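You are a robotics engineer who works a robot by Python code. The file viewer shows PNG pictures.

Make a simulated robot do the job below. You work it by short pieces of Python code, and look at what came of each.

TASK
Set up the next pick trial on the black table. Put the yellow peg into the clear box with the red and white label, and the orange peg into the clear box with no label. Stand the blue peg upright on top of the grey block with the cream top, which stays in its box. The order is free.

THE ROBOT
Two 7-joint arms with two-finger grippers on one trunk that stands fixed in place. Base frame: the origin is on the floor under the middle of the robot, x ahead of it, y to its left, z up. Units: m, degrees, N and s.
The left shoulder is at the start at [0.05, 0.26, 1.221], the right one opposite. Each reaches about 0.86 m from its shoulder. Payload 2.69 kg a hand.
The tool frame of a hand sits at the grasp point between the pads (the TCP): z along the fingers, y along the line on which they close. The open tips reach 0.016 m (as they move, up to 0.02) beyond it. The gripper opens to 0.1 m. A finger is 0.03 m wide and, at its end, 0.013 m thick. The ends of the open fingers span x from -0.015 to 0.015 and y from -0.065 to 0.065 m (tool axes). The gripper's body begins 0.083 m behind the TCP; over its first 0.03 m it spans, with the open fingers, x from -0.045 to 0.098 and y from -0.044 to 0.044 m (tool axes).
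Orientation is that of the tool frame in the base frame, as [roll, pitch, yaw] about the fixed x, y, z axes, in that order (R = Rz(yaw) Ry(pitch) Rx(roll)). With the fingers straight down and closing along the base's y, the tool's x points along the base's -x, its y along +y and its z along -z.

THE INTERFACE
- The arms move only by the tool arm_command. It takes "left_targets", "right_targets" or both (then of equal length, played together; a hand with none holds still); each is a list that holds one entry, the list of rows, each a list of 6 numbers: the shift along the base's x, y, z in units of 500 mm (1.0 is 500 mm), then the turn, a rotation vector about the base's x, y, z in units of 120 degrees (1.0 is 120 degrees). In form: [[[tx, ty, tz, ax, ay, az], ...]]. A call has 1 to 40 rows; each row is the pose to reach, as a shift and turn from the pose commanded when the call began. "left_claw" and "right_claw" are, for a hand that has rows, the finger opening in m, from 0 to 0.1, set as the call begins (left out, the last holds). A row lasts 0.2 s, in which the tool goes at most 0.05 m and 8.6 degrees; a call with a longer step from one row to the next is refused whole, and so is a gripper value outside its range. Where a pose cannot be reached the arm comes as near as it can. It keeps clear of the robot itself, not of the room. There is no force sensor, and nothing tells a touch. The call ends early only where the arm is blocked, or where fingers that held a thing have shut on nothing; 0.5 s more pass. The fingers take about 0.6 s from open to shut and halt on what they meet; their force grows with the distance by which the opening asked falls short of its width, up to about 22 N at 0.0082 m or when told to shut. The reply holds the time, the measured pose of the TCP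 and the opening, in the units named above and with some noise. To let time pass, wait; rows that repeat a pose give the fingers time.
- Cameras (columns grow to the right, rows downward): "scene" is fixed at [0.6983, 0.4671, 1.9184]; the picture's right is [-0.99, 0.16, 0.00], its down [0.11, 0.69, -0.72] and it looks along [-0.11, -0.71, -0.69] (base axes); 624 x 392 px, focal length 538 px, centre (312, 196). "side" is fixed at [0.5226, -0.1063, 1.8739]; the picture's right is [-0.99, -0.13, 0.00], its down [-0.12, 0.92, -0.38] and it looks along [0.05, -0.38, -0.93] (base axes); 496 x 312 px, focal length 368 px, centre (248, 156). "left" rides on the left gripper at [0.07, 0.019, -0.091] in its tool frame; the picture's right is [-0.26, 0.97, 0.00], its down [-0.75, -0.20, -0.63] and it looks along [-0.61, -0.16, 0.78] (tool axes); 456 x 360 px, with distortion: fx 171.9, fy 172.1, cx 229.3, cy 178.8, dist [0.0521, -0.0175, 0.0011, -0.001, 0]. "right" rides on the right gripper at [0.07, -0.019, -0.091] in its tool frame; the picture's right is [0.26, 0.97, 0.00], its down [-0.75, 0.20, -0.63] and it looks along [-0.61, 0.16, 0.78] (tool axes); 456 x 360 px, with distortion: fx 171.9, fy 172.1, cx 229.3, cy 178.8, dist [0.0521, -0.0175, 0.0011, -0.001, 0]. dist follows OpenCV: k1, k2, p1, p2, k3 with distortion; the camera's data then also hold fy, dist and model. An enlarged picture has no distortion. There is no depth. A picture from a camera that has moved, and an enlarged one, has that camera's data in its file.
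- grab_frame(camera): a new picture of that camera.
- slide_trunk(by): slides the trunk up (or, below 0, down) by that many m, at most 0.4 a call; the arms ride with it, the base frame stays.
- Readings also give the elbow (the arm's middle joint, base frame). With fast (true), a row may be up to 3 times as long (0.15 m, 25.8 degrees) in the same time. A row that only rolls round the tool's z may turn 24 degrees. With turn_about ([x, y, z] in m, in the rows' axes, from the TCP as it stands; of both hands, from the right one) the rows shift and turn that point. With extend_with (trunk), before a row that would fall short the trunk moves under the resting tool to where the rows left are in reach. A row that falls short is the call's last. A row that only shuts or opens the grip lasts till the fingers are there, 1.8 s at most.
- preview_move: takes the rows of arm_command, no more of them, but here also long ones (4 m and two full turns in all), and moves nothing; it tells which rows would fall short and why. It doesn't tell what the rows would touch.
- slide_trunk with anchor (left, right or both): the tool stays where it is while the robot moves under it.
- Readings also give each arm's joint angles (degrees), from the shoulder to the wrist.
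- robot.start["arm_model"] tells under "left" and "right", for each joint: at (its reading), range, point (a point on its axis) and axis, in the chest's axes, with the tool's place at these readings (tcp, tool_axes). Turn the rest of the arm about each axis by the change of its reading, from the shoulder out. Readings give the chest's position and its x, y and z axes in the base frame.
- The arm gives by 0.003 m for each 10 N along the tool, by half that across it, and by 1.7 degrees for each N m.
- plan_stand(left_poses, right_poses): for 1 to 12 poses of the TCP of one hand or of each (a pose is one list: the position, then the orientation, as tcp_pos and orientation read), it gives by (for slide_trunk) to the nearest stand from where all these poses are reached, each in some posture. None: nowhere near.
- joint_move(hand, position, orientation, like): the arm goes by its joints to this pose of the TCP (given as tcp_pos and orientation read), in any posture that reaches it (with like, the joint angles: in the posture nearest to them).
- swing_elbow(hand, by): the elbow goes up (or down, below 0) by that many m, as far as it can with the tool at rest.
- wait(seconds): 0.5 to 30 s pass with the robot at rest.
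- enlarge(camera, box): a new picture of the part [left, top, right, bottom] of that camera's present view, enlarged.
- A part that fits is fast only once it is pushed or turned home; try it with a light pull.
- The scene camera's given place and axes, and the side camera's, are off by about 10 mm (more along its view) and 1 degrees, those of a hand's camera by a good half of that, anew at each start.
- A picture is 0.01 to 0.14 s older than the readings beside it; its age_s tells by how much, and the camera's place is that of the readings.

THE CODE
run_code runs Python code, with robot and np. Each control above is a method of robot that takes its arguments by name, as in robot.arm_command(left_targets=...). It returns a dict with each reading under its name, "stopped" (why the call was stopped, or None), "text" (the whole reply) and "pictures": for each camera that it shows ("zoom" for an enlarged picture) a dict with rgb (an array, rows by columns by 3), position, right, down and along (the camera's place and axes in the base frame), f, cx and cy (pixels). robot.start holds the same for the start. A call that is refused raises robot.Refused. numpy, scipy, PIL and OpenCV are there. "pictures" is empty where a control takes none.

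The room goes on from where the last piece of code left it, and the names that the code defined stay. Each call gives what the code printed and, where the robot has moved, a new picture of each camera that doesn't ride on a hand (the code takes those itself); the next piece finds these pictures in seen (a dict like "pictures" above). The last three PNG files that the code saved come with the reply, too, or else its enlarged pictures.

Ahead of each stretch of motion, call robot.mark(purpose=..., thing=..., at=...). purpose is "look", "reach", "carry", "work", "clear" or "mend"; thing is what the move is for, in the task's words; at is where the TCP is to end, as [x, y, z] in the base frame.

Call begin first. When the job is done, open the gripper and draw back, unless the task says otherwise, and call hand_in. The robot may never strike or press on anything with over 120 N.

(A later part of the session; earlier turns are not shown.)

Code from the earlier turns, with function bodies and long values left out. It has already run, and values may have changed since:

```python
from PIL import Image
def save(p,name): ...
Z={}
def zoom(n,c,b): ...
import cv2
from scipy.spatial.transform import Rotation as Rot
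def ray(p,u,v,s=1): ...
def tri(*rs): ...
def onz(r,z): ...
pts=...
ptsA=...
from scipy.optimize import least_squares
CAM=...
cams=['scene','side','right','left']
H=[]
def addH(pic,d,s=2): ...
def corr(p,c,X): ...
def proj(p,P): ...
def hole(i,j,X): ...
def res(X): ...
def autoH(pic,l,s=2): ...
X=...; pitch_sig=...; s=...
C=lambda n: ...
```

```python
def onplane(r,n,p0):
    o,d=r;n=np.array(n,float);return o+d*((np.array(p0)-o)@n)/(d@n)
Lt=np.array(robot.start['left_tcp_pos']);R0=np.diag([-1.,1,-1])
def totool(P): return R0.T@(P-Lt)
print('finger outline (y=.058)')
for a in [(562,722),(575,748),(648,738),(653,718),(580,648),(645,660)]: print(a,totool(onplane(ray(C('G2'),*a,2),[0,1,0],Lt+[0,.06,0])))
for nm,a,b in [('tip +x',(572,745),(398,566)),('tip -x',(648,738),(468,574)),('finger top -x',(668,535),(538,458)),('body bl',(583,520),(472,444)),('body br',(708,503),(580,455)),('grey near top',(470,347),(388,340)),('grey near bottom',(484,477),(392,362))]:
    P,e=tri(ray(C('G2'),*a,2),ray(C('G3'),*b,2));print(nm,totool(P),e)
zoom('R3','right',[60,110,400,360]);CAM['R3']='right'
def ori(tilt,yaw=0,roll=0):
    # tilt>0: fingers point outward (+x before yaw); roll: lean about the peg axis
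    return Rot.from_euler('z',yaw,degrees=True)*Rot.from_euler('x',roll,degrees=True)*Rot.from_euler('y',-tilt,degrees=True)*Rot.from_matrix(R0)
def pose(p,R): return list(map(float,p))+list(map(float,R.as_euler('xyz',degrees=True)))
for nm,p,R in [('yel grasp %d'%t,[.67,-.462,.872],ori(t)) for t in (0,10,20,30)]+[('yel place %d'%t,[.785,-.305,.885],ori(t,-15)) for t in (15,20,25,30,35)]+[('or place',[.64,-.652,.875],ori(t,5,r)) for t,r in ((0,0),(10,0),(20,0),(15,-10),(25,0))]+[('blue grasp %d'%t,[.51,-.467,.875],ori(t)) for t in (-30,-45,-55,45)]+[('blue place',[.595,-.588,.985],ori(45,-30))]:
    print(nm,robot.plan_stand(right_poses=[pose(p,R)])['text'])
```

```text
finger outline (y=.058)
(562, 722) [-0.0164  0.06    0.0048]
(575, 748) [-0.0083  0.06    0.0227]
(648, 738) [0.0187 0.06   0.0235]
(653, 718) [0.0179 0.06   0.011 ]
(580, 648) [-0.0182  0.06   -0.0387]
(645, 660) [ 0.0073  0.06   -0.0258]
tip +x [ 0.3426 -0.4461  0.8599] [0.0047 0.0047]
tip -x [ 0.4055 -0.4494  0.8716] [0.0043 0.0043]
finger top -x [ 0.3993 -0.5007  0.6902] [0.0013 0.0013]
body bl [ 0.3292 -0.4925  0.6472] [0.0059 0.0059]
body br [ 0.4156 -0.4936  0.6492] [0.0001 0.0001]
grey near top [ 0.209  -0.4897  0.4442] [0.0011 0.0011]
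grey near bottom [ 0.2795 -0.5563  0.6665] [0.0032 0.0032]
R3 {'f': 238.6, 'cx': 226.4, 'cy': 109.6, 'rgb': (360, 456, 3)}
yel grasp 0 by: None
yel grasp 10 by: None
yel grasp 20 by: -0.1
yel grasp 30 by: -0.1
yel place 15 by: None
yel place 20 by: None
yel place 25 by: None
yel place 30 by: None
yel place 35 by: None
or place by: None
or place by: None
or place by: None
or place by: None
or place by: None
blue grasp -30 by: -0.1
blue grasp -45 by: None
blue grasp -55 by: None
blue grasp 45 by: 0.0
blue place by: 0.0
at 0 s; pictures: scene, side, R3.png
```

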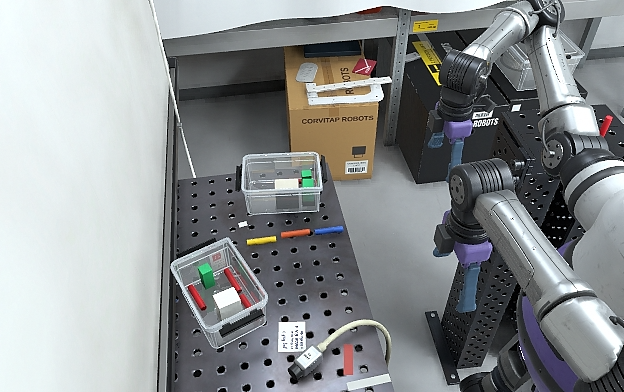

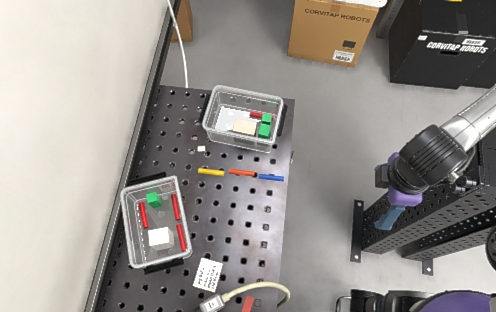

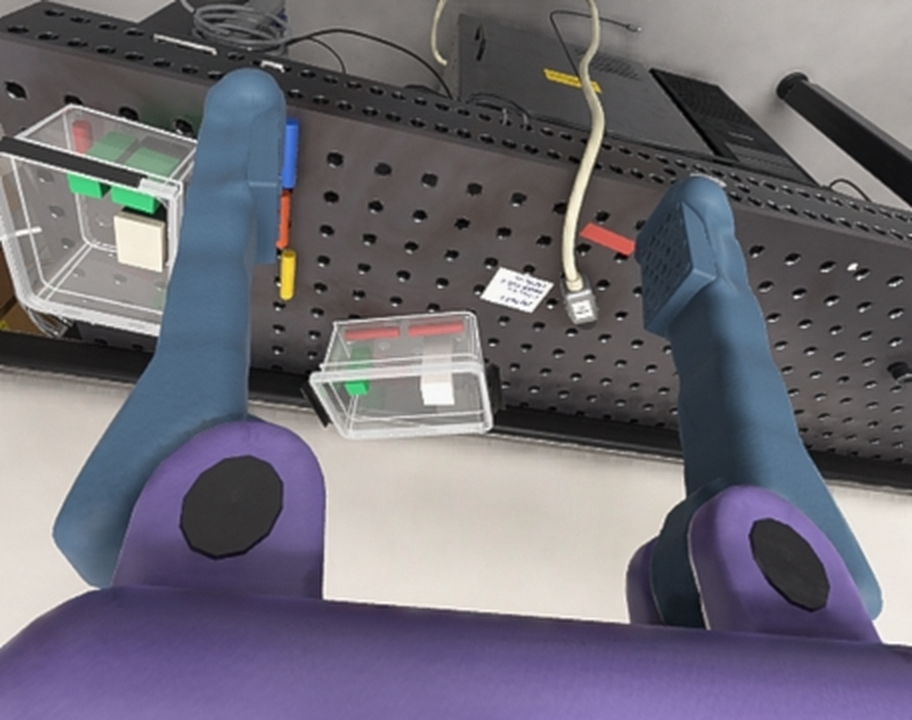

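```python
AM=robot.start['arm_model']
def fk(q,h='right',full=False):
    m=AM[h];R=np.eye(3);t=np.zeros(3);P=[];Ax=[]
    for i in range(7):
        a=np.array(m['axis'][i]);a=a/np.linalg.norm(a);p=np.array(m['point'][i])
        P.append(R@p+t);Ax.append(R@a)
        Ri=Rot.from_rotvec(a*np.radians(q[i]-m['at'][i])).as_matrix()
        t=R@(p-Ri@p)+t;R=R@Ri
    T=R@np.array(m['tcp'])+t;RT=R@np.array(m['tool_axes']).T
    return (T,RT,np.array(P),np.array(Ax)) if full else (T,RT)
q=np.array(AM['right']['at'])
for e in (2,5,10,15,20,25,30,40):
    q[3]=e;T,RT,P,_=fk(q,full=True);print(e,np.linalg.norm(P[5]-P[1]))
for t in (40,45,50,55,60):
    print(t,robot.plan_stand(right_poses=[pose([.785,-.305,.885],ori(t,-4))])['text'],robot.plan_stand(right_poses=[pose([.64,-.652,.875],ori(t-20,-33))])['text'])
def rows_from(p0,R0_,poses):
    return [[*((np.array(p)-p0)/0.5),*((R*R0_.inv()).as_rotvec(degrees=True)/120)] for p,R in poses]
p0=np.array([.28,-.3456,1.1783]);Rr0=ori(0)
def prev(poses):
    r=robot.preview_move(right_targets=[[list(map(float,x)) for x in rows_from(p0,Rr0,poses)]]);return r['text']
print(prev([([.785,-.305,.885],ori(35,-4))]))
print(prev([([.785,-.305,1.05],ori(30,-4))]))
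print(prev([([.785,-.305,1.05],ori(20,-4))]))
print(prev([([.51,-.467,.875],ori(-45))]))
```

```text
2 0.650532439736791
5 0.6510595806911341
10 0.6509467764054098
15 0.6495951472795596
20 0.6470072680286694
25 0.6431880683401923
30 0.6381448235651236
40 0.6244269416795326
40 by: -0.1 by: None
45 by: -0.2 by: None
50 by: -0.2 by: -0.1
55 by: -0.2 by: -0.1
60 by: -0.2 by: -0.2
right hand would fall short: row 1 (row 1: joint 1, 2 at its end (1 is at the shoulder); short by 0.16 m and 10.0 degrees; another posture of the arm reaches the last pose; with extend_with the robot looks for a place from which the rows are in reach)
right hand would fall short: row 1 (row 1: joint 1, 2 at its end (1 is at the shoulder); short by 0.096 m and 6.0 degrees; another posture of the arm reaches the last pose; with extend_with the robot looks for a place from which the rows are in reach)
right hand would fall short: row 1 (row 1: joint 1, 2 at its end (1 is at the shoulder); short by 0.124 m and 5.0 degrees; no clear posture reaches the last pose from here; it does with the tool turned by [-2.0, -30.0, 0.0] degrees about the base axes; with extend_with the robot looks for a place from which the rows are in reach)
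right hand would fall short: row 1 (row 1: joint 1, 7 at its end (1 is at the shoulder); short by 0.106 m and 12.0 degrees; the last pose is in reach with the trunk moved by -0.1 m; with extend_with the robot looks for a place from which the rows are in reach)
at 0 s; pictures: scene, side
```

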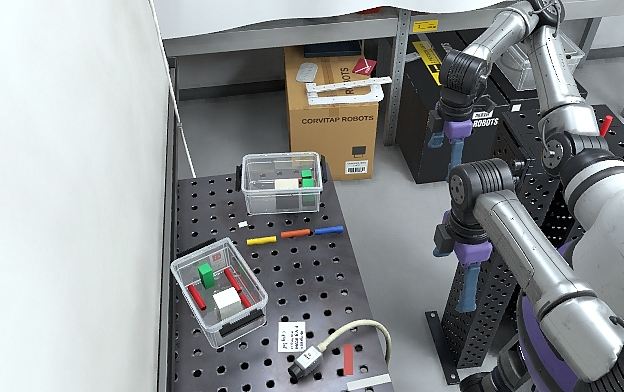

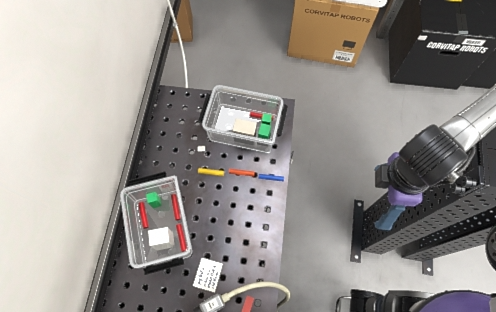

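```python
Rt=np.array([.28,-.3456,1.1783])
tt=lambda P:R0.T@(P-Rt)
for nm,a,b in [('grey top near outer',(455,450),(418,335)),('grey bottom near outer',(462,538),(392,362)),('grey top far outer',(452,408),(419,250)),('grey bot far outer',(440,490),(387,282)),('purple nb+x',(562,570),(472,444)),('purple nb-x',(680,555),(585,455)),('purple nt -x',(695,485),(622,425)),('finger top',(643,590),(538,458)),('far tip',(440,612),(388,268))]:
    P,e=tri(ray(C('G1'),*a,2),ray(C('G3'),*b,2));print(nm,tt(P),e)
print('pivots',[tt(onplane(ray(C('R3'),*a,2),[1,0,0],Rt-[0.015,0,0])) for a in [(232,507),(790,563)]])
print('finger',[tt(onplane(ray(C('R3'),*a,2),[1,0,0],Rt-[0.009,0,0])) for a in [(55,530),(155,355),(247,415),(250,262),(277,262),(277,185),(205,100),(284,100),(245,68),(688,289),(678,205),(700,178)]])
zoom('R4','right',[285,150,350,235]);CAM['R4']='right'
zoom('L4','left',[130,160,195,245]);CAM['L4']='left'
zoom('G4','scene',[415,120,480,180]);CAM['G4']='scene'
```

```text
grey top near outer [-0.0526  0.0221 -0.1236] [0.0035 0.0035]
grey bottom near outer [-0.0457  0.0184 -0.0832] [0.0008 0.0008]
grey top far outer [-0.0455 -0.0111 -0.1158] [0.0003 0.0003]
grey bot far outer [-0.0447 -0.0125 -0.0804] [0.0009 0.0009]
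purple nb+x [-0.0207  0.0462 -0.0876] [0.0013 0.0013]
purple nb-x [ 0.019   0.0455 -0.0877] [0.0002 0.0002]
purple nt -x [ 0.0203  0.0422 -0.1139] [0. 0.]
finger top [ 0.0092  0.044  -0.0729] [0.0005 0.0005]
far tip [-0.0154 -0.0577  0.0136] [0.0003 0.0003]
pivots [array([ 0.015 , -0.0289, -0.0759]), array([ 0.015 ,  0.0291, -0.0757])]
finger [array([ 0.009 , -0.044 , -0.0772]), array([ 0.009 , -0.0441, -0.0587]), array([ 0.009 , -0.0315, -0.0644]), array([ 0.009 , -0.0387, -0.0412]), array([ 0.009 , -0.035 , -0.0403]), array([ 0.009 , -0.0404, -0.0217]), array([ 0.009 , -0.0622,  0.0019]), array([ 0.009 , -0.0478,  0.0097]), array([ 0.009 , -0.0603,  0.0209]), array([ 0.009 ,  0.0405, -0.0278]), array([0.009 , 0.0506, 0.0028]), array([0.009 , 0.0644, 0.02  ])]
R4 {'f': 734.4, 'cx': -142.9, 'cy': 122.2, 'rgb': (360, 456, 3)}
L4 {'f': 734.4, 'cx': 508.9, 'cy': 79.9, 'rgb': (360, 456, 3)}
G4 {'f': 3518.2, 'cx': -573.3, 'cy': 496.5, 'rgb': (392, 624, 3)}
at 0 s; pictures: R4.png, L4.png, G4.png
```

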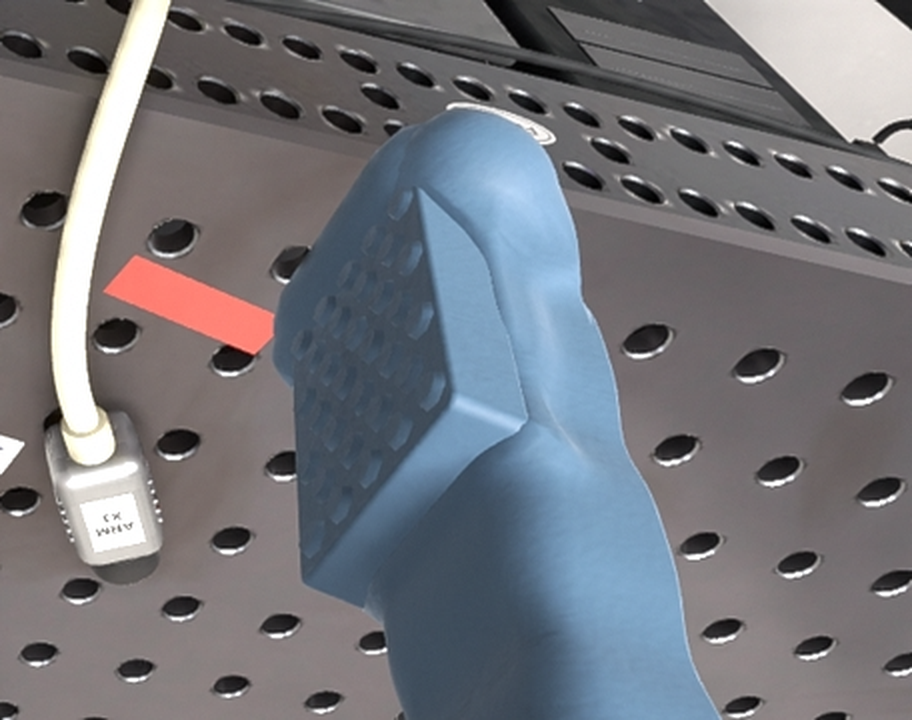

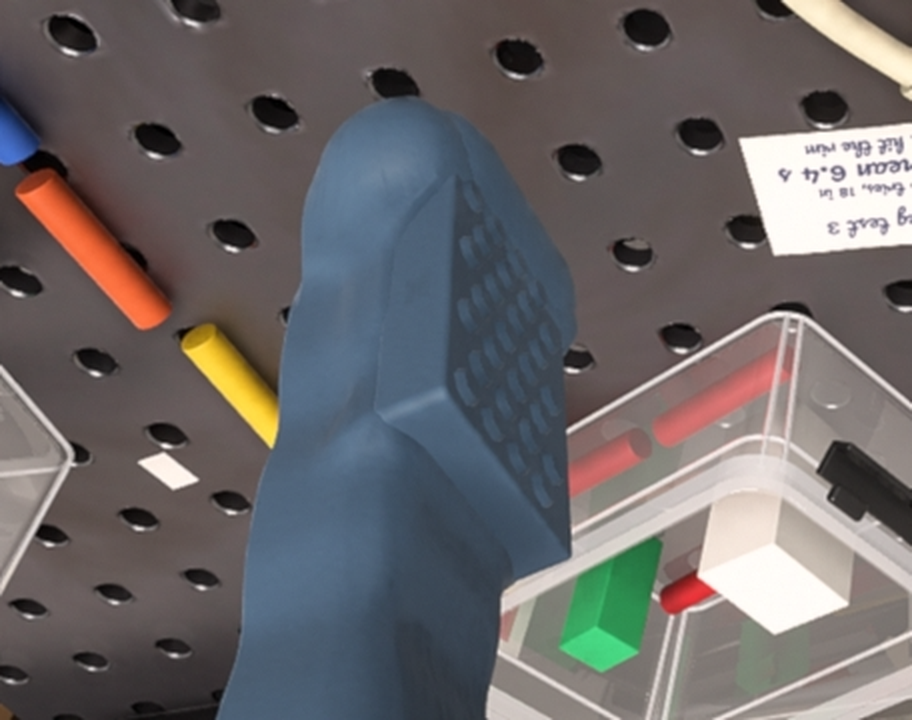

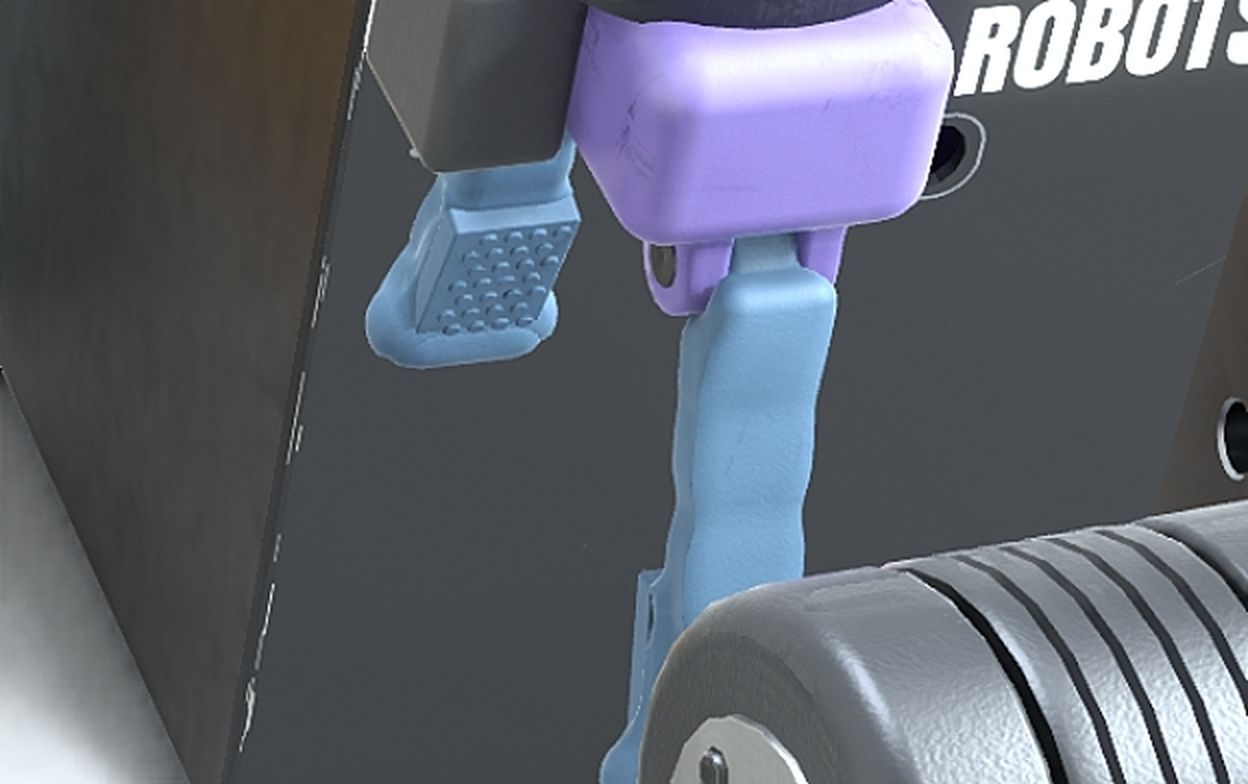

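```python
from scipy.optimize import minimize
def seg(a,b,d=0.004):
    a=np.array(a,float);b=np.array(b,float);n=max(2,int(np.linalg.norm(b-a)/d)+1);return np.linspace(a,b,n)
def boxpts(x0,x1,y0,y1,z0,z1,d=0.006):
    g=[np.linspace(a,b,max(2,int(abs(b-a)/d)+1)) for a,b in((x0,x1),(y0,y1),(z0,z1))]
    I=np.stack(np.meshgrid(*[np.arange(len(k)) for k in g],indexing='ij'),-1).reshape(-1,3)
    m=((I==0)|(I==np.array([len(k)-1 for k in g]))).any(1);I=I[m]
    return np.stack([g[k][I[:,k]] for k in range(3)],1)
def finger(w):
    o=np.array([(0.044,-0.078),(0.044,-0.059),(0.056,-0.02),(0.0622,0.002),(0.065,0.009),(0.062,0.015),(0.056,0.016),(0.0505,0.009),(0.0405,-0.028),(0.0315,-0.064)])
    a=np.radians(18.7)-np.arcsin((w/2+0.007-0.029)/0.0903);c,s=np.cos(a),np.sin(a)
    r=o-[0.029,-0.076];o2=np.stack([r[:,0]*c-r[:,1]*s,r[:,0]*s+r[:,1]*c],1)+[0.029,-0.076]
    hw=[.01,.01,.011,.014,.015,.013,.013,.015,.011,.01];P=[]
    for k in range(len(o)-1):
        for f in(-1,0,1):
            for sy in(-1,1): P.append(seg([f*hw[k],sy*o2[k,0],o2[k,1]],[f*hw[k+1],sy*o2[k+1,0],o2[k+1,1]],0.005))
    return np.vstack(P)
th=np.linspace(0,2*np.pi,36,endpoint=False)
BODY=np.vstack([boxpts(-.015,.015,.022,.037,-.083,-.068),boxpts(-.015,.015,-.037,-.022,-.083,-.068),boxpts(-.025,.025,-.044,.044,-.118,-.083),boxpts(-.046,-.02,-.019,.019,-.12,-.083),boxpts(.058,.098,-.04,.002,-.125,-.083)]+[np.stack([r*np.cos(th),r*np.sin(th),0*th+z],1) for r,z in((.042,-.118),(.042,-.125),(.042,-.135),(.042,-.15),(.06,-.17),(.068,-.205))])
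def frame(o,ang): 
    c,s=np.cos(ang),np.sin(ang);return np.array(o),np.array([[c,-s],[s,c]])
def sdbox(P,o,ang,h,top):
    o,M=frame(o,ang);d=np.c_[np.abs((P[:,:2]-o)@M)-h,P[:,2]-top]
    return np.linalg.norm(np.maximum(d,0),axis=1)+np.minimum(d.max(1),0)
def sdwall(P,o,ang,h):
    o,M=frame(o,ang);r=0.018;d=np.abs((P[:,:2]-o)@M)-(np.array(h)-r)
    e=np.linalg.norm(np.maximum(d,0),axis=1)+np.minimum(d.max(1),0)-r
    inner=-0.008-0.07*np.clip(0.948-P[:,2],0,1)
    d=np.c_[np.maximum(e,inner-e),P[:,2]-0.948]
    return np.linalg.norm(np.maximum(d,0),axis=1)+np.minimum(d.max(1),0)
def pegbox(a,b): 
    a=np.array(a);b=np.array(b);return ((a+b)/2,np.arctan2(*(b-a)[::-1]),[.0375,.0075],.867)
aB=np.radians(22);oB=np.array([.7589,-.4078])+frame([0,0],aB)[1]@[.075,.105]
aA=np.radians(-5.7);oA=np.array([.5062,-.538])+frame([0,0],aA)[1]@[.105,-.075]
WB=(oB,aB,[.075,.105]);WA=(oA,aA,[.105,.075])
OB=[([.821,-.3515],np.radians(21),[.013,.013],.912),([.7735,-.247],np.radians(17),[.025,.02],.931),pegbox([.8632,-.3447],[.8329,-.2771]),pegbox([.7754,-.3794],[.7481,-.31]),pegbox([.7437,-.2956],[.7154,-.2274])]+[(oB+frame([0,0],aB)[1]@[0,k*.115],aB,[.05,.012],.958) for k in(-1,1)]
OA=[([.595,-.588],np.radians(-5),[.0315,.0205],.928),([.534,-.6287],np.radians(-1),[.013,.013],.922),([.537,-.5885],np.radians(-6),[.0145,.018],.922),pegbox([.5901,-.6694],[.5151,-.6627])]+[(oA+frame([0,0],aA)[1]@[k*.115,0],aA,[.012,.05],.958) for k in(-1,1)]
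def clr(P,W,O): return np.array([sdwall(P,*W).min()]+[sdbox(P,*o).min() for o in O])
SH=np.array([.05,-.26])
FLIP=Rot.from_euler('z',180,degrees=True)
def ori2(t,yaw=0,roll=0): return ori(t,yaw,roll)*FLIP
def grip_pt(g): # tool-frame point on the peg's axis, for a grasp with lean g
    return np.array([-0.008*np.clip(g/15,-1,1),0,0.0125])
def solve(W,O,c0,yaw0,reach=0.642,gmax=28,m=0.005):
    HP=np.vstack([BODY,finger(.015),finger(.028)])
    def unpack(v):
        c=v[:3]/100;yaw,roll,g=v[3:6]*10;s=v[6]/100
        R=ori2(g,yaw,roll);ax=np.array([np.cos(np.radians(yaw)),np.sin(np.radians(yaw)),0])
        return c,ax,R,c+s*ax-R.apply(grip_pt(g))
    def con(v):
        c,ax,R,T=unpack(v)
        n=np.array([-ax[1],ax[0],0]);F=np.vstack([seg(c-ax*.0375+k*n*.0075,c+ax*.0375+k*n*.0075) for k in(-1,0,1)]);F[:,2]=.86
        wr=T+R.apply([0,0,-.205])
        return 100*np.r_[clr(T+R.apply(HP),W,O)-m,clr(F,W,O)-0.004,reach-np.linalg.norm(wr[:2]-SH)]
    az=np.arctan2(*(np.array(c0)-SH)[::-1])-np.radians(yaw0)
    v0=np.r_[np.array(c0)*100,92,yaw0/10,2.5*np.sin(az),2.5*np.cos(az),0]
    s=minimize(lambda v:v[2]+0.01*(v[4]**2+v[5]**2+v[6]**2),v0,constraints={'type':'ineq','fun':con},bounds=[(None,None)]*2+[(86.05,100),(None,None),(-5,5),(-gmax/10,gmax/10),(-2.4,2.4)],method='SLSQP',options={'maxiter':60})
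    c,ax,R,T=unpack(s.x)
    print(yaw0,'peg',c,'yaw,roll,g',(s.x[3:6]*10).round(1),'s',round(s.x[6],2),'T',T,'viol',con(s.x).min().round(3))
import time;t0=time.time()
for y in(-70,-45,-20,20,50,70,90,110): solve(WB,OB,[.795,-.305],y)
for y in(-90,-60,-30,-5,30,60,85): solve(WA,OA,[.645,-.645],y)
print(time.time()-t0)
```

```text
-70 peg [ 0.7829 -0.3086  0.9073] yaw,roll,g [-74.   18.8  28. ] s -2.1 T [ 0.7729 -0.2909  0.9213] viol 0.0
-45 peg [ 0.7976 -0.3095  0.8938] yaw,roll,g [-14.5   5.5  28. ] s -1.06 T [ 0.7882 -0.3085  0.9085] viol 0.0
-20 peg [ 0.7954 -0.2984  0.8961] yaw,roll,g [-22.8  13.1  28. ] s 0.0 T [ 0.7953 -0.302   0.9105] viol -0.0
20 peg [ 0.797  -0.3029  0.9016] yaw,roll,g [ 55.9 -24.   16.6] s -0.92 T [ 0.7893 -0.3039  0.9147] viol -0.0
50 peg [ 0.797  -0.3029  0.9016] yaw,roll,g [ 55.9 -24.   16.6] s -0.92 T [ 0.7893 -0.3039  0.9147] viol -0.0
70 peg [ 0.8026 -0.3033  0.9029] yaw,roll,g [ 64.5 -28.7  12.1] s -0.46 T [ 0.7963 -0.3013  0.9148] viol -0.0
90 peg [ 0.7906 -0.3186  0.9245] yaw,roll,g [ 87.  -28.4   8.3] s 0.36 T [ 0.7848 -0.3121  0.9359] viol -0.021
110 peg [ 0.7831 -0.3085  0.9118] yaw,roll,g [105.7 -20.1 -17.1] s 2.4 T [ 0.7729 -0.2906  0.9252] viol -0.0
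-90 peg [ 0.6206 -0.644   0.8605] yaw,roll,g [-116.2   12.5   -0.3] s 0.42 T [ 0.6164 -0.6465  0.8727] viol -0.0
-60 peg [ 0.6422 -0.6471  0.8605] yaw,roll,g [-68.6  11.5  14.1] s -0.45 T [ 0.6395 -0.6478  0.8742] viol -0.0
-30 peg [ 0.6171 -0.6476  0.8605] yaw,roll,g [-53.2   3.4  12.4] s -0.28 T [ 0.617  -0.6489  0.8741] viol 0.0
-5 peg [ 0.629  -0.6493  0.8605] yaw,roll,g [-55.    2.7  15.8] s -0.42 T [ 0.6285 -0.6497  0.8747] viol -0.0
30 peg [ 0.6203 -0.6357  0.8605] yaw,roll,g [46.6 -9.5  4.7] s -2.11 T [ 0.6053 -0.6485  0.873 ] viol -0.0
60 peg [ 0.6199 -0.64    0.8607] yaw,roll,g [ 58.8 -11.9   5.4] s -0.59 T [ 0.6155 -0.6422  0.8732] viol -0.0
85 peg [ 0.6199 -0.64    0.8607] yaw,roll,g [ 58.8 -11.9   5.4] s -0.59 T [ 0.6155 -0.6422  0.8732] viol -0.0
8.952369451522827
at 0 s; pictures: none, as the robot has not moved
```

```python
from scipy.optimize import differential_evolution
HP=np.vstack([BODY,finger(.015),finger(.027)]);HPs=HP[(HP[:,2]>-.1)&(HP[:,0]<.05)][::2]
def unp(v):
    c=v[:3];yaw,roll,t,inc,s=v[3:8]
    R=ori2(t,yaw,roll);g=t+inc
    ax=R.apply(ori2(g).inv().apply([1,0,0]))
    return c,ax,R,c+s*ax-R.apply(grip_pt(g)),g
def cons(v,W,O,m=.004,reach=.644,H_=HPs):
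    c,ax,R,T,g=unp(v)
    n=np.array([-ax[1],ax[0],0]);n/=np.linalg.norm(n);a2=np.cross(n,[0,0,1]);e=c+ax*.0375
    F=np.vstack([seg(e-a2*.075+k*n*.0075,e+k*n*.0075,.008) for k in(-1,1)]);F[:,2]=.86
    wr=T+R.apply([0,0,-.205])
    return np.r_[clr(T+R.apply(H_),W,O)-m,clr(F,W,O)-.003,reach-np.linalg.norm(wr[:2]-SH),c[2]-abs(ax[2])*.0375-.861,(GM-abs(g))/1000]
t0=time.time()
for GM,yr,im in[(30,(-60,10),0.01),(30,(-60,10),20),(30,(20,80),0.01),(30,(20,80),25)]:
    s=differential_evolution(lambda v:v[2]+10*np.maximum(-cons(v,WB,OB[:5]),0).sum(),[(.775,.815),(-.325,-.285),(.86,.91),yr,(-30,30),(-5,35),(0,im),(-.028,.01)],popsize=8,maxiter=110,seed=1,polish=False,tol=1e-5)
    c,ax,R,T,g=unp(s.x);print(s.x,'T',T,'g',g,'ax',ax,cons(s.x,WB,OB).min(),time.time()-t0)
```

```text
[  0.7959  -0.3065   0.8895 -13.1271   6.4836  28.439    0.0059  -0.0046] T [ 0.7921 -0.3074  0.9042] g 28.444897412965236 ax [ 0.9739 -0.2271 -0.0001] 2.1974486344000788e-05 5.669965744018555
[  0.7899  -0.3039   0.8897 -14.1796   6.1303  29.6093   0.0201   0.0055] T [ 0.7956 -0.3069  0.9044] g 29.629401252236907 ax [ 0.9695 -0.2449 -0.0003] 2.2410247901838432e-07 11.064235925674438
[  0.803   -0.2924   0.8964  51.6709 -22.2235  15.7463   0.0071  -0.0256] T [ 0.7856 -0.3058  0.9096] g 15.75334297577322 ax [ 0.6202  0.7844 -0.0001] -7.751862890814643e-06 16.617876768112183
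[  0.8037  -0.2903   0.8896  66.4891 -28.2766   2.8844  24.2134  -0.0272] T [ 0.7863 -0.3018  0.9108] g 27.09777261630633 ax [ 0.542   0.7588 -0.3612] 0.00014407584027642875 21.839560508728027
at 0 s; pictures: none, as the robot has not moved
```

```python
GM=25
s=differential_evolution(lambda v:-cons(v,WA,OA,m=0.001,reach=.648,H_=HP[HP[:,2]>-.13][::2])[:-2].min()+1e-5*abs(v[3])+2e-5*abs(v[4]),[(.61,.67),(-.67,-.62),(.8605,.8606),(-80,0),(-25,25),(0,25),(0,1e-3),(-.012,.012)],popsize=8,maxiter=100,seed=1,polish=False,tol=1e-5)
c,ax,R,T,g=unp(s.x);print(s.x,'T',T,cons(s.x,WA,OA,m=0,reach=.65,H_=HP))
RG=np.array(AM['right']['range'])
def swivel(P):
    u=P[5]-P[1];u/=np.linalg.norm(u);e=P[3]-P[1];e-=u*(e@u);up=np.array([0,0,1.])-u*u[2];up/=np.linalg.norm(up);out=np.cross(u,up)
    return np.degrees(np.arctan2(e@up,e@out))
def ik(p,R,q0,sw,cz):
    def f(q):
        T,RT,P,_=fk(q,full=True)
        return np.r_[(T+[0,0,cz]-p)*1000,Rot.from_matrix(RT@R.as_matrix().T).as_rotvec()*300,(swivel(P)-sw)*0.05]
    s=least_squares(f,np.clip(q0,RG[:,0]+1,RG[:,1]-1),bounds=(RG[:,0],RG[:,1]))
    return s.x,np.linalg.norm(s.fun[:6])
keys=[('y pre',[.635,-.462,.98],ori2(28)),('y grasp',[.677,-.462,.871],ori2(28)),('y above',[.77,-.305,1.0],ori2(28,-13,6)),('y place',[.792,-.307,.904],ori2(28,-13,6)),('o grasp',[.59,-.472,.87],ori2(18)),('o place',T,R),('b grasp',[.505,-.467,.87],ori2(-15)),('b place',[.587,-.578,.99],ori2(75,-50))]
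for sw in(-20,10,30,50):
    q=np.array([90,30,-60,60,-60,80,0.]);print('sw',sw)
    for n,p,R_ in keys:
        q,e=ik(np.array(p),R_,q,sw,1.10);print('  ',n,q.round(0),round(e,2))
```

```text
[  0.6463  -0.6509   0.8606 -40.0313   3.5103  18.2455   0.0003  -0.0106] T [ 0.6404 -0.6471  0.8749] [ 0.008   0.0081  0.0299  0.0303  0.022   0.063   0.0227  0.007   0.007
  0.0628  0.0648  0.0338  0.1104  0.0192  0.0091 -0.0004  0.0068]
sw -20
   y pre [  77.   57.  -59.   77. -109.   81.   16.] 0.0
   y grasp [  67.   49.  -58.   65. -115.   69.   11.] 0.0
   y above [  91.   21.  -69.   37. -115.   76.   29.] 0.0
   y place [  85.   14.  -69.   22. -114.   64.   22.] 0.0
   o grasp [  59.   58.  -50.   80. -112.   82.   15.] 0.0
   o place [  80.   46.  -64.   27. -113.   74.   20.] 0.0
   b grasp [  66.   54.  -55.   72. -105.  114.   13.] 0.0
   b place [ 110.   68. -124.  101. -164.   76.  104.] 0.06
sw 10
   y pre [ 112.   59. -113.   77.  -87.   62.   18.] 0.0
   y grasp [  92.   52. -103.   65.  -91.   53.   15.] 0.0
   y above [ 101.   22. -101.   37.  -87.   66.   31.] 0.0
   y place [  91.   15. -100.   22.  -85.   58.   23.] 0.0
   o grasp [  97.   63. -107.   80.  -91.   63.   19.] 0.0
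   o place [  89.   47. -100.   27.  -84.   67.   21.] 0.0
   b grasp [  96.   57. -105.   72.  -80.   96.   14.] 0.0
   b place [ 110.   68. -125.  101. -164.   76.  104.] 0.01
sw 30
   y pre [ 129.   51. -143.   77.  -69.   50.   15.] 0.0
   y grasp [ 107.   47. -131.   65.  -73.   42.   13.] 0.0
   y above [ 107.   20. -123.   37.  -67.   60.   29.] 0.0
   y place [  94.   13. -121.   22.  -65.   55.   22.] 0.0
   o grasp [ 118.   56. -140.   80.  -74.   50.   17.] 0.0
   o place [  95.   45. -124.   27.  -64.   62.   20.] 0.0
   b grasp [ 113.   51. -135.   72.  -64.   85.   11.] 0.0
   b place [ 125.   61. -147.  101. -159.   73.  114.] 0.0
sw 50
   y pre [ 131.   49. -147.   77.  -66.   48.   14.] 0.01
   y grasp [ 113.   42. -147.   65.  -58.   36.    8.] 0.0
   y above [ 112.   15. -143.   37.  -46.   55.   25.] 0.0
   y place [  97.   11. -141.   22.  -44.   52.   19.] 0.0
   o grasp [ 121.   53. -147.   80.  -69.   47.   15.] 0.01
   o place [ 100.   42. -146.   27.  -43.   58.   17.] 0.0
   b grasp [ 118.   47. -147.   72.  -56.   80.    8.] 0.0
   b place [ 125.   61. -147.  101. -159.   73.  114.] 0.01
at 0 s; pictures: none, as the robot has not moved
```

```python
zoom('S1','scene',[440,20,624,260]);CAM['S1']='scene'
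zoom('S2','side',[340,80,496,312]);CAM['S2']='side'
for a,b in [((865,420),(925,258)),((1040,490),(925,258))]:
    print(tri(ray(C('G1'),*a,2),ray(C('G3'),*b,2)))
for a,b in [((825,68),(830,333)),((830,135),(780,362))]:
    print(tri(ray(C('G2'),*a,2),ray(C('G3'),*b,2)))
```

```text
S1 {'f': 879.6, 'cx': 114.4, 'cy': 287.5, 'rgb': (392, 624, 3)}
S2 {'f': 494.6, 'cx': 162.5, 'cy': 102.2, 'rgb': (312, 496, 3)}
(array([ 0.133 , -0.401 ,  1.2384]), array([0.0109, 0.0109]))
(array([ 0.0552, -0.4352,  1.1617]), array([0.0156, 0.0156]))
(array([ 0.0371, -0.4547,  1.0249]), array([0.0008, 0.0008]))
(array([ 0.026 , -0.4571,  0.97  ]), array([0.0076, 0.0076]))
at 0 s; pictures: S1.png, S2.png
```

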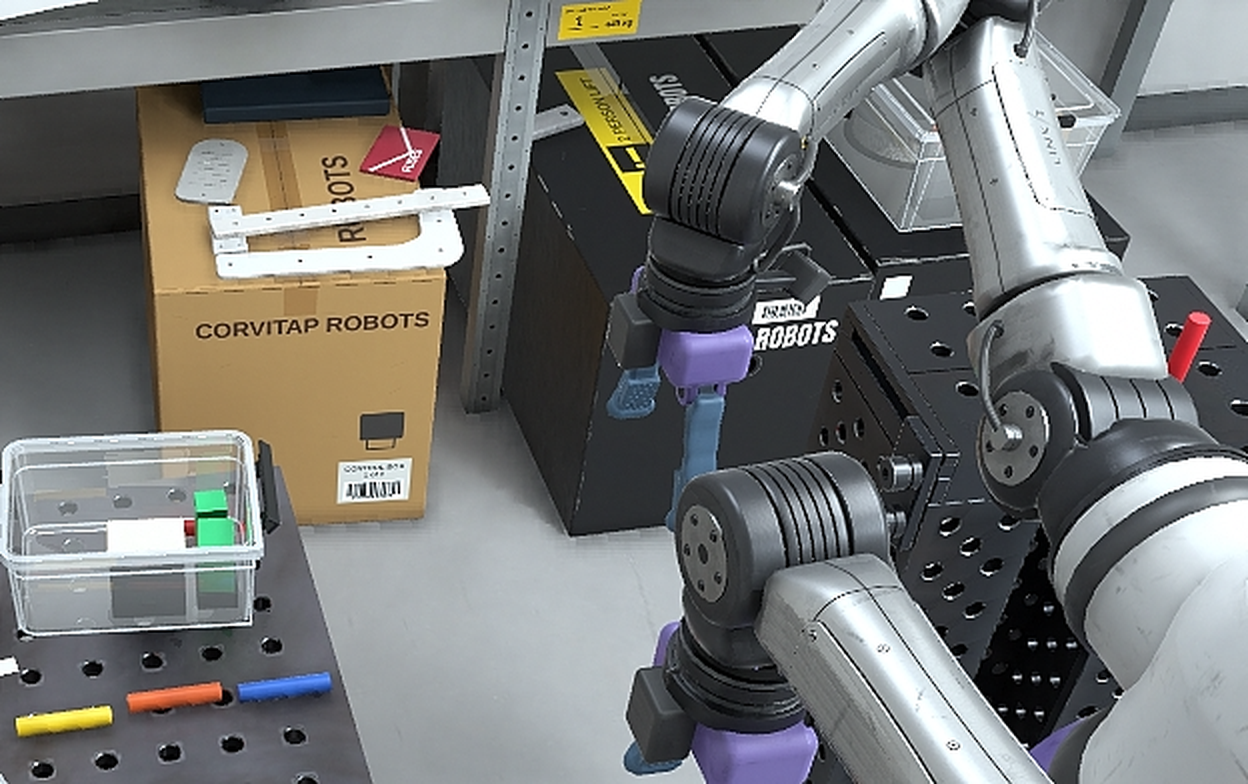

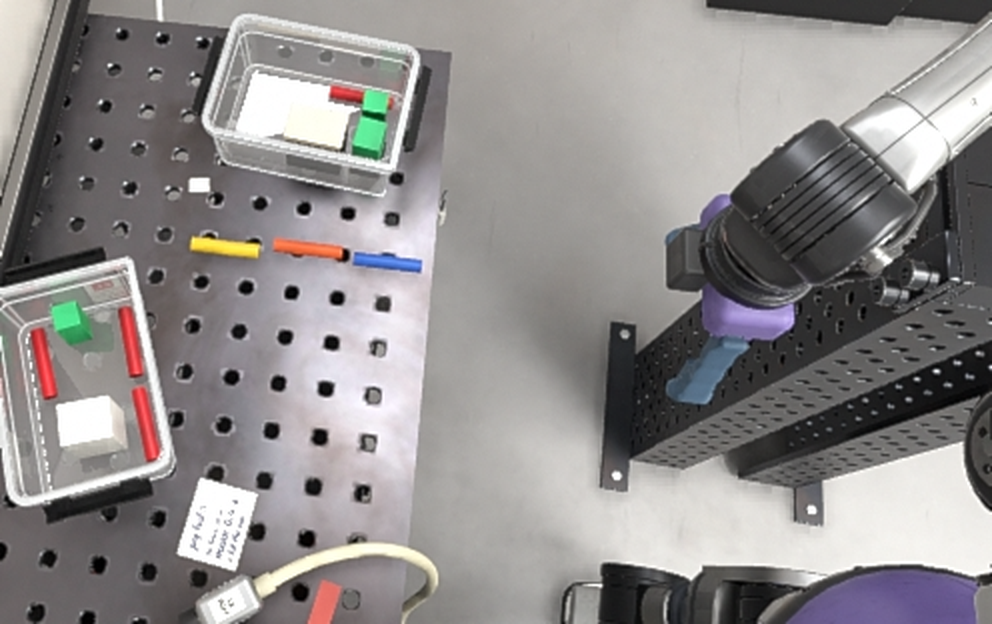

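```python
qs=np.array(AM['right']['at'])
pre=np.array([.627,-.462,1.075])
for q0 in([90,30,-60,60,-60,80,0.],[90,30,-60,60,90,-80,-160.],[90,30,90,60,90,80,0.]):
  for sw in(-60,-40,-20,0,15):
    q,e=ik(pre,ori2(28),np.array(q0),sw,1.2212)
    if e>1: continue
    tr=[fk(qs+(q-qs)*u,full=True) for u in np.linspace(0,1,21)]
    Ts=np.array([t[0] for t in tr])+[0,0,1.2212];d=(pre-Ts[0]);d/=np.linalg.norm(d)
    print(sw,q.round(0),'dev',np.linalg.norm(np.cross(Ts-Ts[0],d),axis=1).max().round(3),'len',np.linalg.norm(np.diff(Ts,axis=0),axis=1).sum().round(3),'zmin',Ts[:,2].min().round(3),'elbow',tr[-1][2][3]+[0,0,1.22]); print(Ts[::4])
```

```text
-60 [  51.   37.   -9.   80. -142.  100.    1.] dev 0.106 len 0.457 zmin 1.075 elbow [ 0.2688 -0.4572  1.07  ]
[[ 0.2806 -0.3455  1.1785]
 [ 0.3616 -0.4081  1.1988]
 [ 0.4303 -0.4718  1.1943]
 [ 0.4959 -0.5122  1.1616]
 [ 0.563  -0.5105  1.1146]
 [ 0.627  -0.462   1.075 ]]
-40 [  57.   49.  -29.   80. -126.   91.   10.] dev 0.086 len 0.432 zmin 1.075 elbow [ 0.2461 -0.5038  1.1133]
[[ 0.2806 -0.3455  1.1785]
 [ 0.3553 -0.4044  1.1903]
 [ 0.422  -0.4615  1.1781]
 [ 0.4886 -0.496   1.1443]
 [ 0.5582 -0.496   1.1038]
 [ 0.627  -0.462   1.075 ]]
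-20 [  71.   59.  -56.   80. -111.   79.   17.] dev 0.069 len 0.416 zmin 1.075 elbow [ 0.2295 -0.5333  1.1715]
[[ 0.2806 -0.3455  1.1785]
 [ 0.35   -0.4023  1.1825]
 [ 0.415  -0.4539  1.1621]
 [ 0.4829 -0.4816  1.1251]
 [ 0.5549 -0.4812  1.0896]
 [ 0.627  -0.462   1.075 ]]
0 [ 96.  62. -93.  80. -97.  66.  20.] dev 0.049 len 0.407 zmin 1.065 elbow [ 0.2209 -0.5424  1.2378]
[[ 0.2806 -0.3455  1.1785]
 [ 0.3456 -0.3998  1.1731]
 [ 0.4112 -0.4408  1.1413]
 [ 0.4827 -0.4545  1.0985]
 [ 0.5564 -0.4524  1.0684]
 [ 0.627  -0.462   1.075 ]]
15 [ 115.   59. -121.   80.  -85.   57.   20.] dev 0.053 len 0.423 zmin 1.049 elbow [ 0.2203 -0.535   1.288 ]
[[ 0.2806 -0.3455  1.1785]
 [ 0.3437 -0.3936  1.1644]
 [ 0.4127 -0.4187  1.1232]
 [ 0.4877 -0.4147  1.076 ]
 [ 0.5608 -0.414   1.0488]
 [ 0.627  -0.462   1.075 ]]
-60 [  54.   46.  -22.   80.   50.  -94. -172.] dev 0.339 len 1.019 zmin 1.075 elbow [ 0.2524 -0.4913  1.0983]
[[ 0.2806 -0.3455  1.1785]
 [ 0.3848 -0.2638  1.2893]
 [ 0.4854 -0.3614  1.436 ]
 [ 0.5761 -0.5407  1.4119]
 [ 0.6413 -0.5871  1.23  ]
 [ 0.627  -0.462   1.075 ]]
-40 [  57.   49.  -29.   80.   54.  -91. -170.] dev 0.328 len 0.989 zmin 1.075 elbow [ 0.2461 -0.5038  1.1133]
[[ 0.2806 -0.3455  1.1785]
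 [ 0.3825 -0.2647  1.2847]
 [ 0.487  -0.3582  1.4256]
 [ 0.5816 -0.5307  1.4015]
 [ 0.645  -0.5772  1.2256]
 [ 0.627  -0.462   1.075 ]]
-20 [  71.   59.  -56.   80.   69.  -79. -163.] dev 0.288 len 0.888 zmin 1.075 elbow [ 0.2294 -0.5333  1.1715]
[[ 0.2806 -0.3455  1.1785]
 [ 0.3737 -0.2702  1.2705]
 [ 0.4878 -0.3529  1.3912]
 [ 0.5937 -0.5027  1.3627]
 [ 0.6539 -0.5447  1.2052]
 [ 0.627  -0.462   1.075 ]]
0 [  96.   62.  -93.   80.   83.  -66. -160.] dev 0.246 len 0.779 zmin 1.075 elbow [ 0.2208 -0.5424  1.2378]
[[ 0.2806 -0.3455  1.1785]
 [ 0.3632 -0.2776  1.2581]
 [ 0.4836 -0.3516  1.357 ]
 [ 0.6021 -0.4713  1.3153]
 [ 0.6624 -0.5008  1.1736]
 [ 0.627  -0.462   1.075 ]]
15 [ 115.   59. -121.   80.   95.  -57. -160.] dev 0.217 len 0.712 zmin 1.075 elbow [ 0.2203 -0.535   1.288 ]
[[ 0.2806 -0.3455  1.1785]
 [ 0.3546 -0.28    1.2498]
 [ 0.4799 -0.3428  1.3324]
 [ 0.6101 -0.4307  1.2774]
 [ 0.6699 -0.4511  1.1448]
 [ 0.627  -0.462   1.075 ]]
-60 [129.   3. 147.  80.  58.  38. -61.] dev 0.471 len 2.083 zmin 0.926 elbow [ 0.3147 -0.2885  1.416 ]
[[ 0.2806 -0.3455  1.1785]
 [ 0.2111 -0.2638  1.4266]
 [-0.0925 -0.3749  1.4873]
 [-0.1944 -0.6006  1.189 ]
 [ 0.1725 -0.6829  0.9288]
 [ 0.627  -0.462   1.075 ]]
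-40 [129.   3. 147.  80.  58.  38. -61.] dev 0.471 len 2.083 zmin 0.926 elbow [ 0.3147 -0.2885  1.416 ]
[[ 0.2806 -0.3455  1.1785]
 [ 0.2111 -0.2638  1.4266]
 [-0.0925 -0.3749  1.4873]
 [-0.1944 -0.6006  1.189 ]
 [ 0.1725 -0.6829  0.9288]
 [ 0.627  -0.462   1.075 ]]
-20 [129.   3. 147.  80.  58.  38. -61.] dev 0.471 len 2.083 zmin 0.926 elbow [ 0.3147 -0.2885  1.416 ]
[[ 0.2806 -0.3455  1.1785]
 [ 0.2111 -0.2638  1.4266]
 [-0.0925 -0.3749  1.4873]
 [-0.1944 -0.6006  1.189 ]
 [ 0.1725 -0.6829  0.9288]
 [ 0.627  -0.462   1.075 ]]
0 [129.   3. 147.  80.  58.  38. -61.] dev 0.471 len 2.083 zmin 0.926 elbow [ 0.3147 -0.2884  1.416 ]
[[ 0.2806 -0.3455  1.1785]
 [ 0.2111 -0.2638  1.4266]
 [-0.0925 -0.3749  1.4873]
 [-0.1944 -0.6006  1.189 ]
 [ 0.1725 -0.6829  0.9288]
 [ 0.627  -0.462   1.075 ]]
15 [129.   3. 147.  80.  58.  38. -61.] dev 0.471 len 2.083 zmin 0.926 elbow [ 0.3147 -0.2884  1.416 ]
[[ 0.2806 -0.3455  1.1785]
 [ 0.2111 -0.2638  1.4266]
 [-0.0925 -0.3749  1.4873]
 [-0.1944 -0.6006  1.189 ]
 [ 0.1725 -0.6829  0.9288]
 [ 0.627  -0.462   1.075 ]]
at 0 s; pictures: none, as the robot has not moved
```

```python
robot.mark(purpose='reach',thing='yellow peg',at=[.678,-.462,.871])
r=robot.joint_move(hand='right',position=pre.tolist(),orientation=pose(pre,ori2(28))[3:],like=[96,62,-93,80,-97,66,20]);print(r['text'])
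if not r['stopped']:
    r=robot.slide_trunk(by=-0.10);print(r['text'])
last=r
def hand(n):
    r=robot.grab_frame(camera='right');Z[n]=r['pictures']['right'];CAM[n]='right'
    im=Image.fromarray(Z[n]['rgb']);im.resize((im.width*2,im.height*2),Image.LANCZOS).save(n+'.png');return r
hand('H1')
```

```text
clock: 3.6
left_tcp_pos: [0.375, -0.0394, 1.1915]
left_orientation: [-179.9, 0.1, 180.0]
left_finger_gap: 0.0999
left_joint angles: [121.2, 6.7, -92.8, 93.2, -59.0, 89.3, -94.4]
left_elbow: [0.3296, 0.2804, 1.3916]
right_tcp_pos: [0.6282, -0.4615, 1.0745]
right_orientation: [179.9, -27.9, 0.0]
right_finger_gap: 0.1
right_joint angles: [94.7, 62.0, -90.6, 80.2, -97.7, 67.4, 19.8]
right_elbow: [0.2223, -0.5445, 1.2328]
trunk travel left (down, up): [-0.279, 0.044]
chest position: [-0.0014, -0.0003, 1.2202]
chest axes: [[1.0, 0.0, 0.0001], [0.0, 1.0, 0.0], [-0.0001, 0.0, 1.0]]
clock: 5.4
left_tcp_pos: [0.3749, -0.0404, 1.0921]
left_orientation: [-179.9, 0.2, 179.9]
left_finger_gap: 0.0999
left_joint angles: [120.7, 6.7, -92.5, 93.3, -59.5, 89.5, -94.1]
left_elbow: [0.3315, 0.2806, 1.2892]
right_tcp_pos: [0.6275, -0.4611, 0.9757]
right_orientation: [179.8, -28.2, 0.1]
right_finger_gap: 0.1
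right_joint angles: [94.2, 62.1, -90.1, 80.3, -98.0, 67.4, 19.8]
right_elbow: [0.2215, -0.5414, 1.1334]
trunk travel left (down, up): [-0.179, 0.144]
chest position: [0.0001, 0.0005, 1.121]
chest axes: [[1.0, 0.0, 0.0002], [0.0, 1.0, -0.0001], [-0.0002, 0.0001, 1.0]]
at 5 s; pictures: scene, side, H1.png
```

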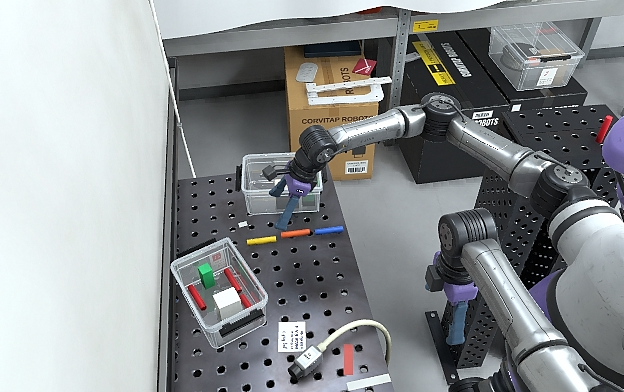

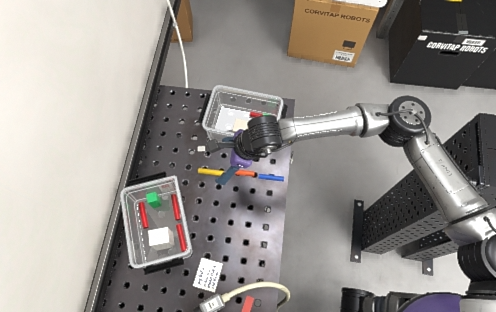

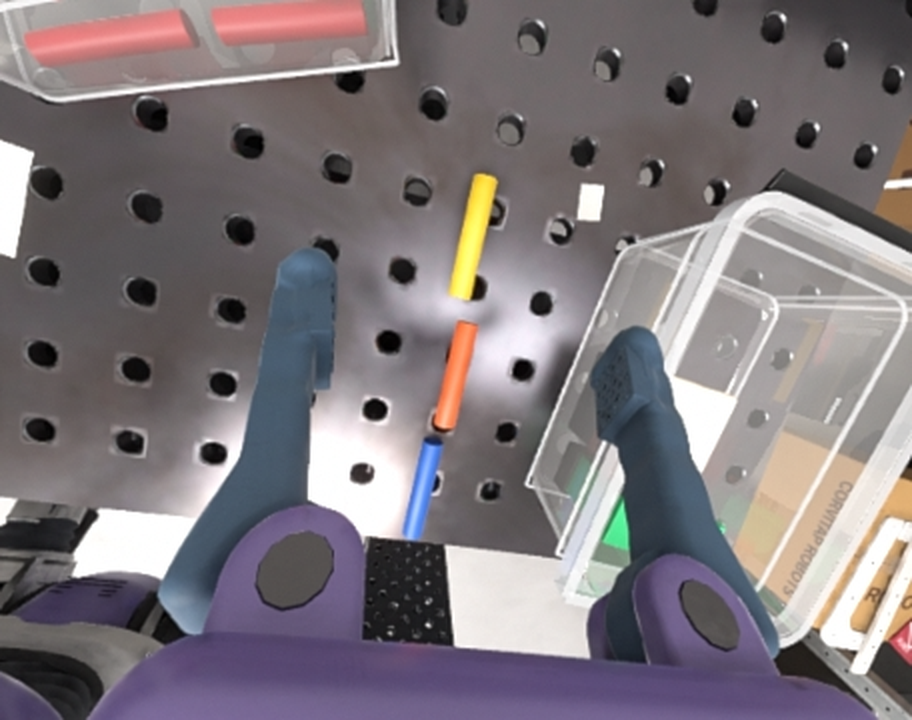

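```python
zoom('H1a','right',[140,20,370,200]);CAM['H1a']='right'
zoom('H1b','right',[160,130,340,280]);CAM['H1b']='right'
zoom('H1c','right',[0,0,220,240]);CAM['H1c']='right'
print({k:v for k,v in Z['H1a'].items() if k!='rgb'})
```

```text
H1a {'f': 347.9, 'cx': 178.0, 'cy': 314.4, 'rgb': (360, 456, 3)}
H1b {'f': 418.1, 'cx': 179.0, 'cy': 118.0, 'rgb': (360, 456, 3)}
H1c {'f': 259.4, 'cx': 344.6, 'cy': 268.0, 'rgb': (360, 456, 3)}
{'position': array([ 0.6457, -0.4411,  1.0884]), 'right': array([ 0.228 , -0.9656,  0.1245]), 'down': array([-0.9587, -0.2003,  0.2018]), 'along': array([-0.1699, -0.1654, -0.9715]), 'f': 347.9, 'cx': 178.0, 'cy': 314.4, 'age_s': 0.019}
at 5 s; pictures: H1a.png, H1b.png, H1c.png
```

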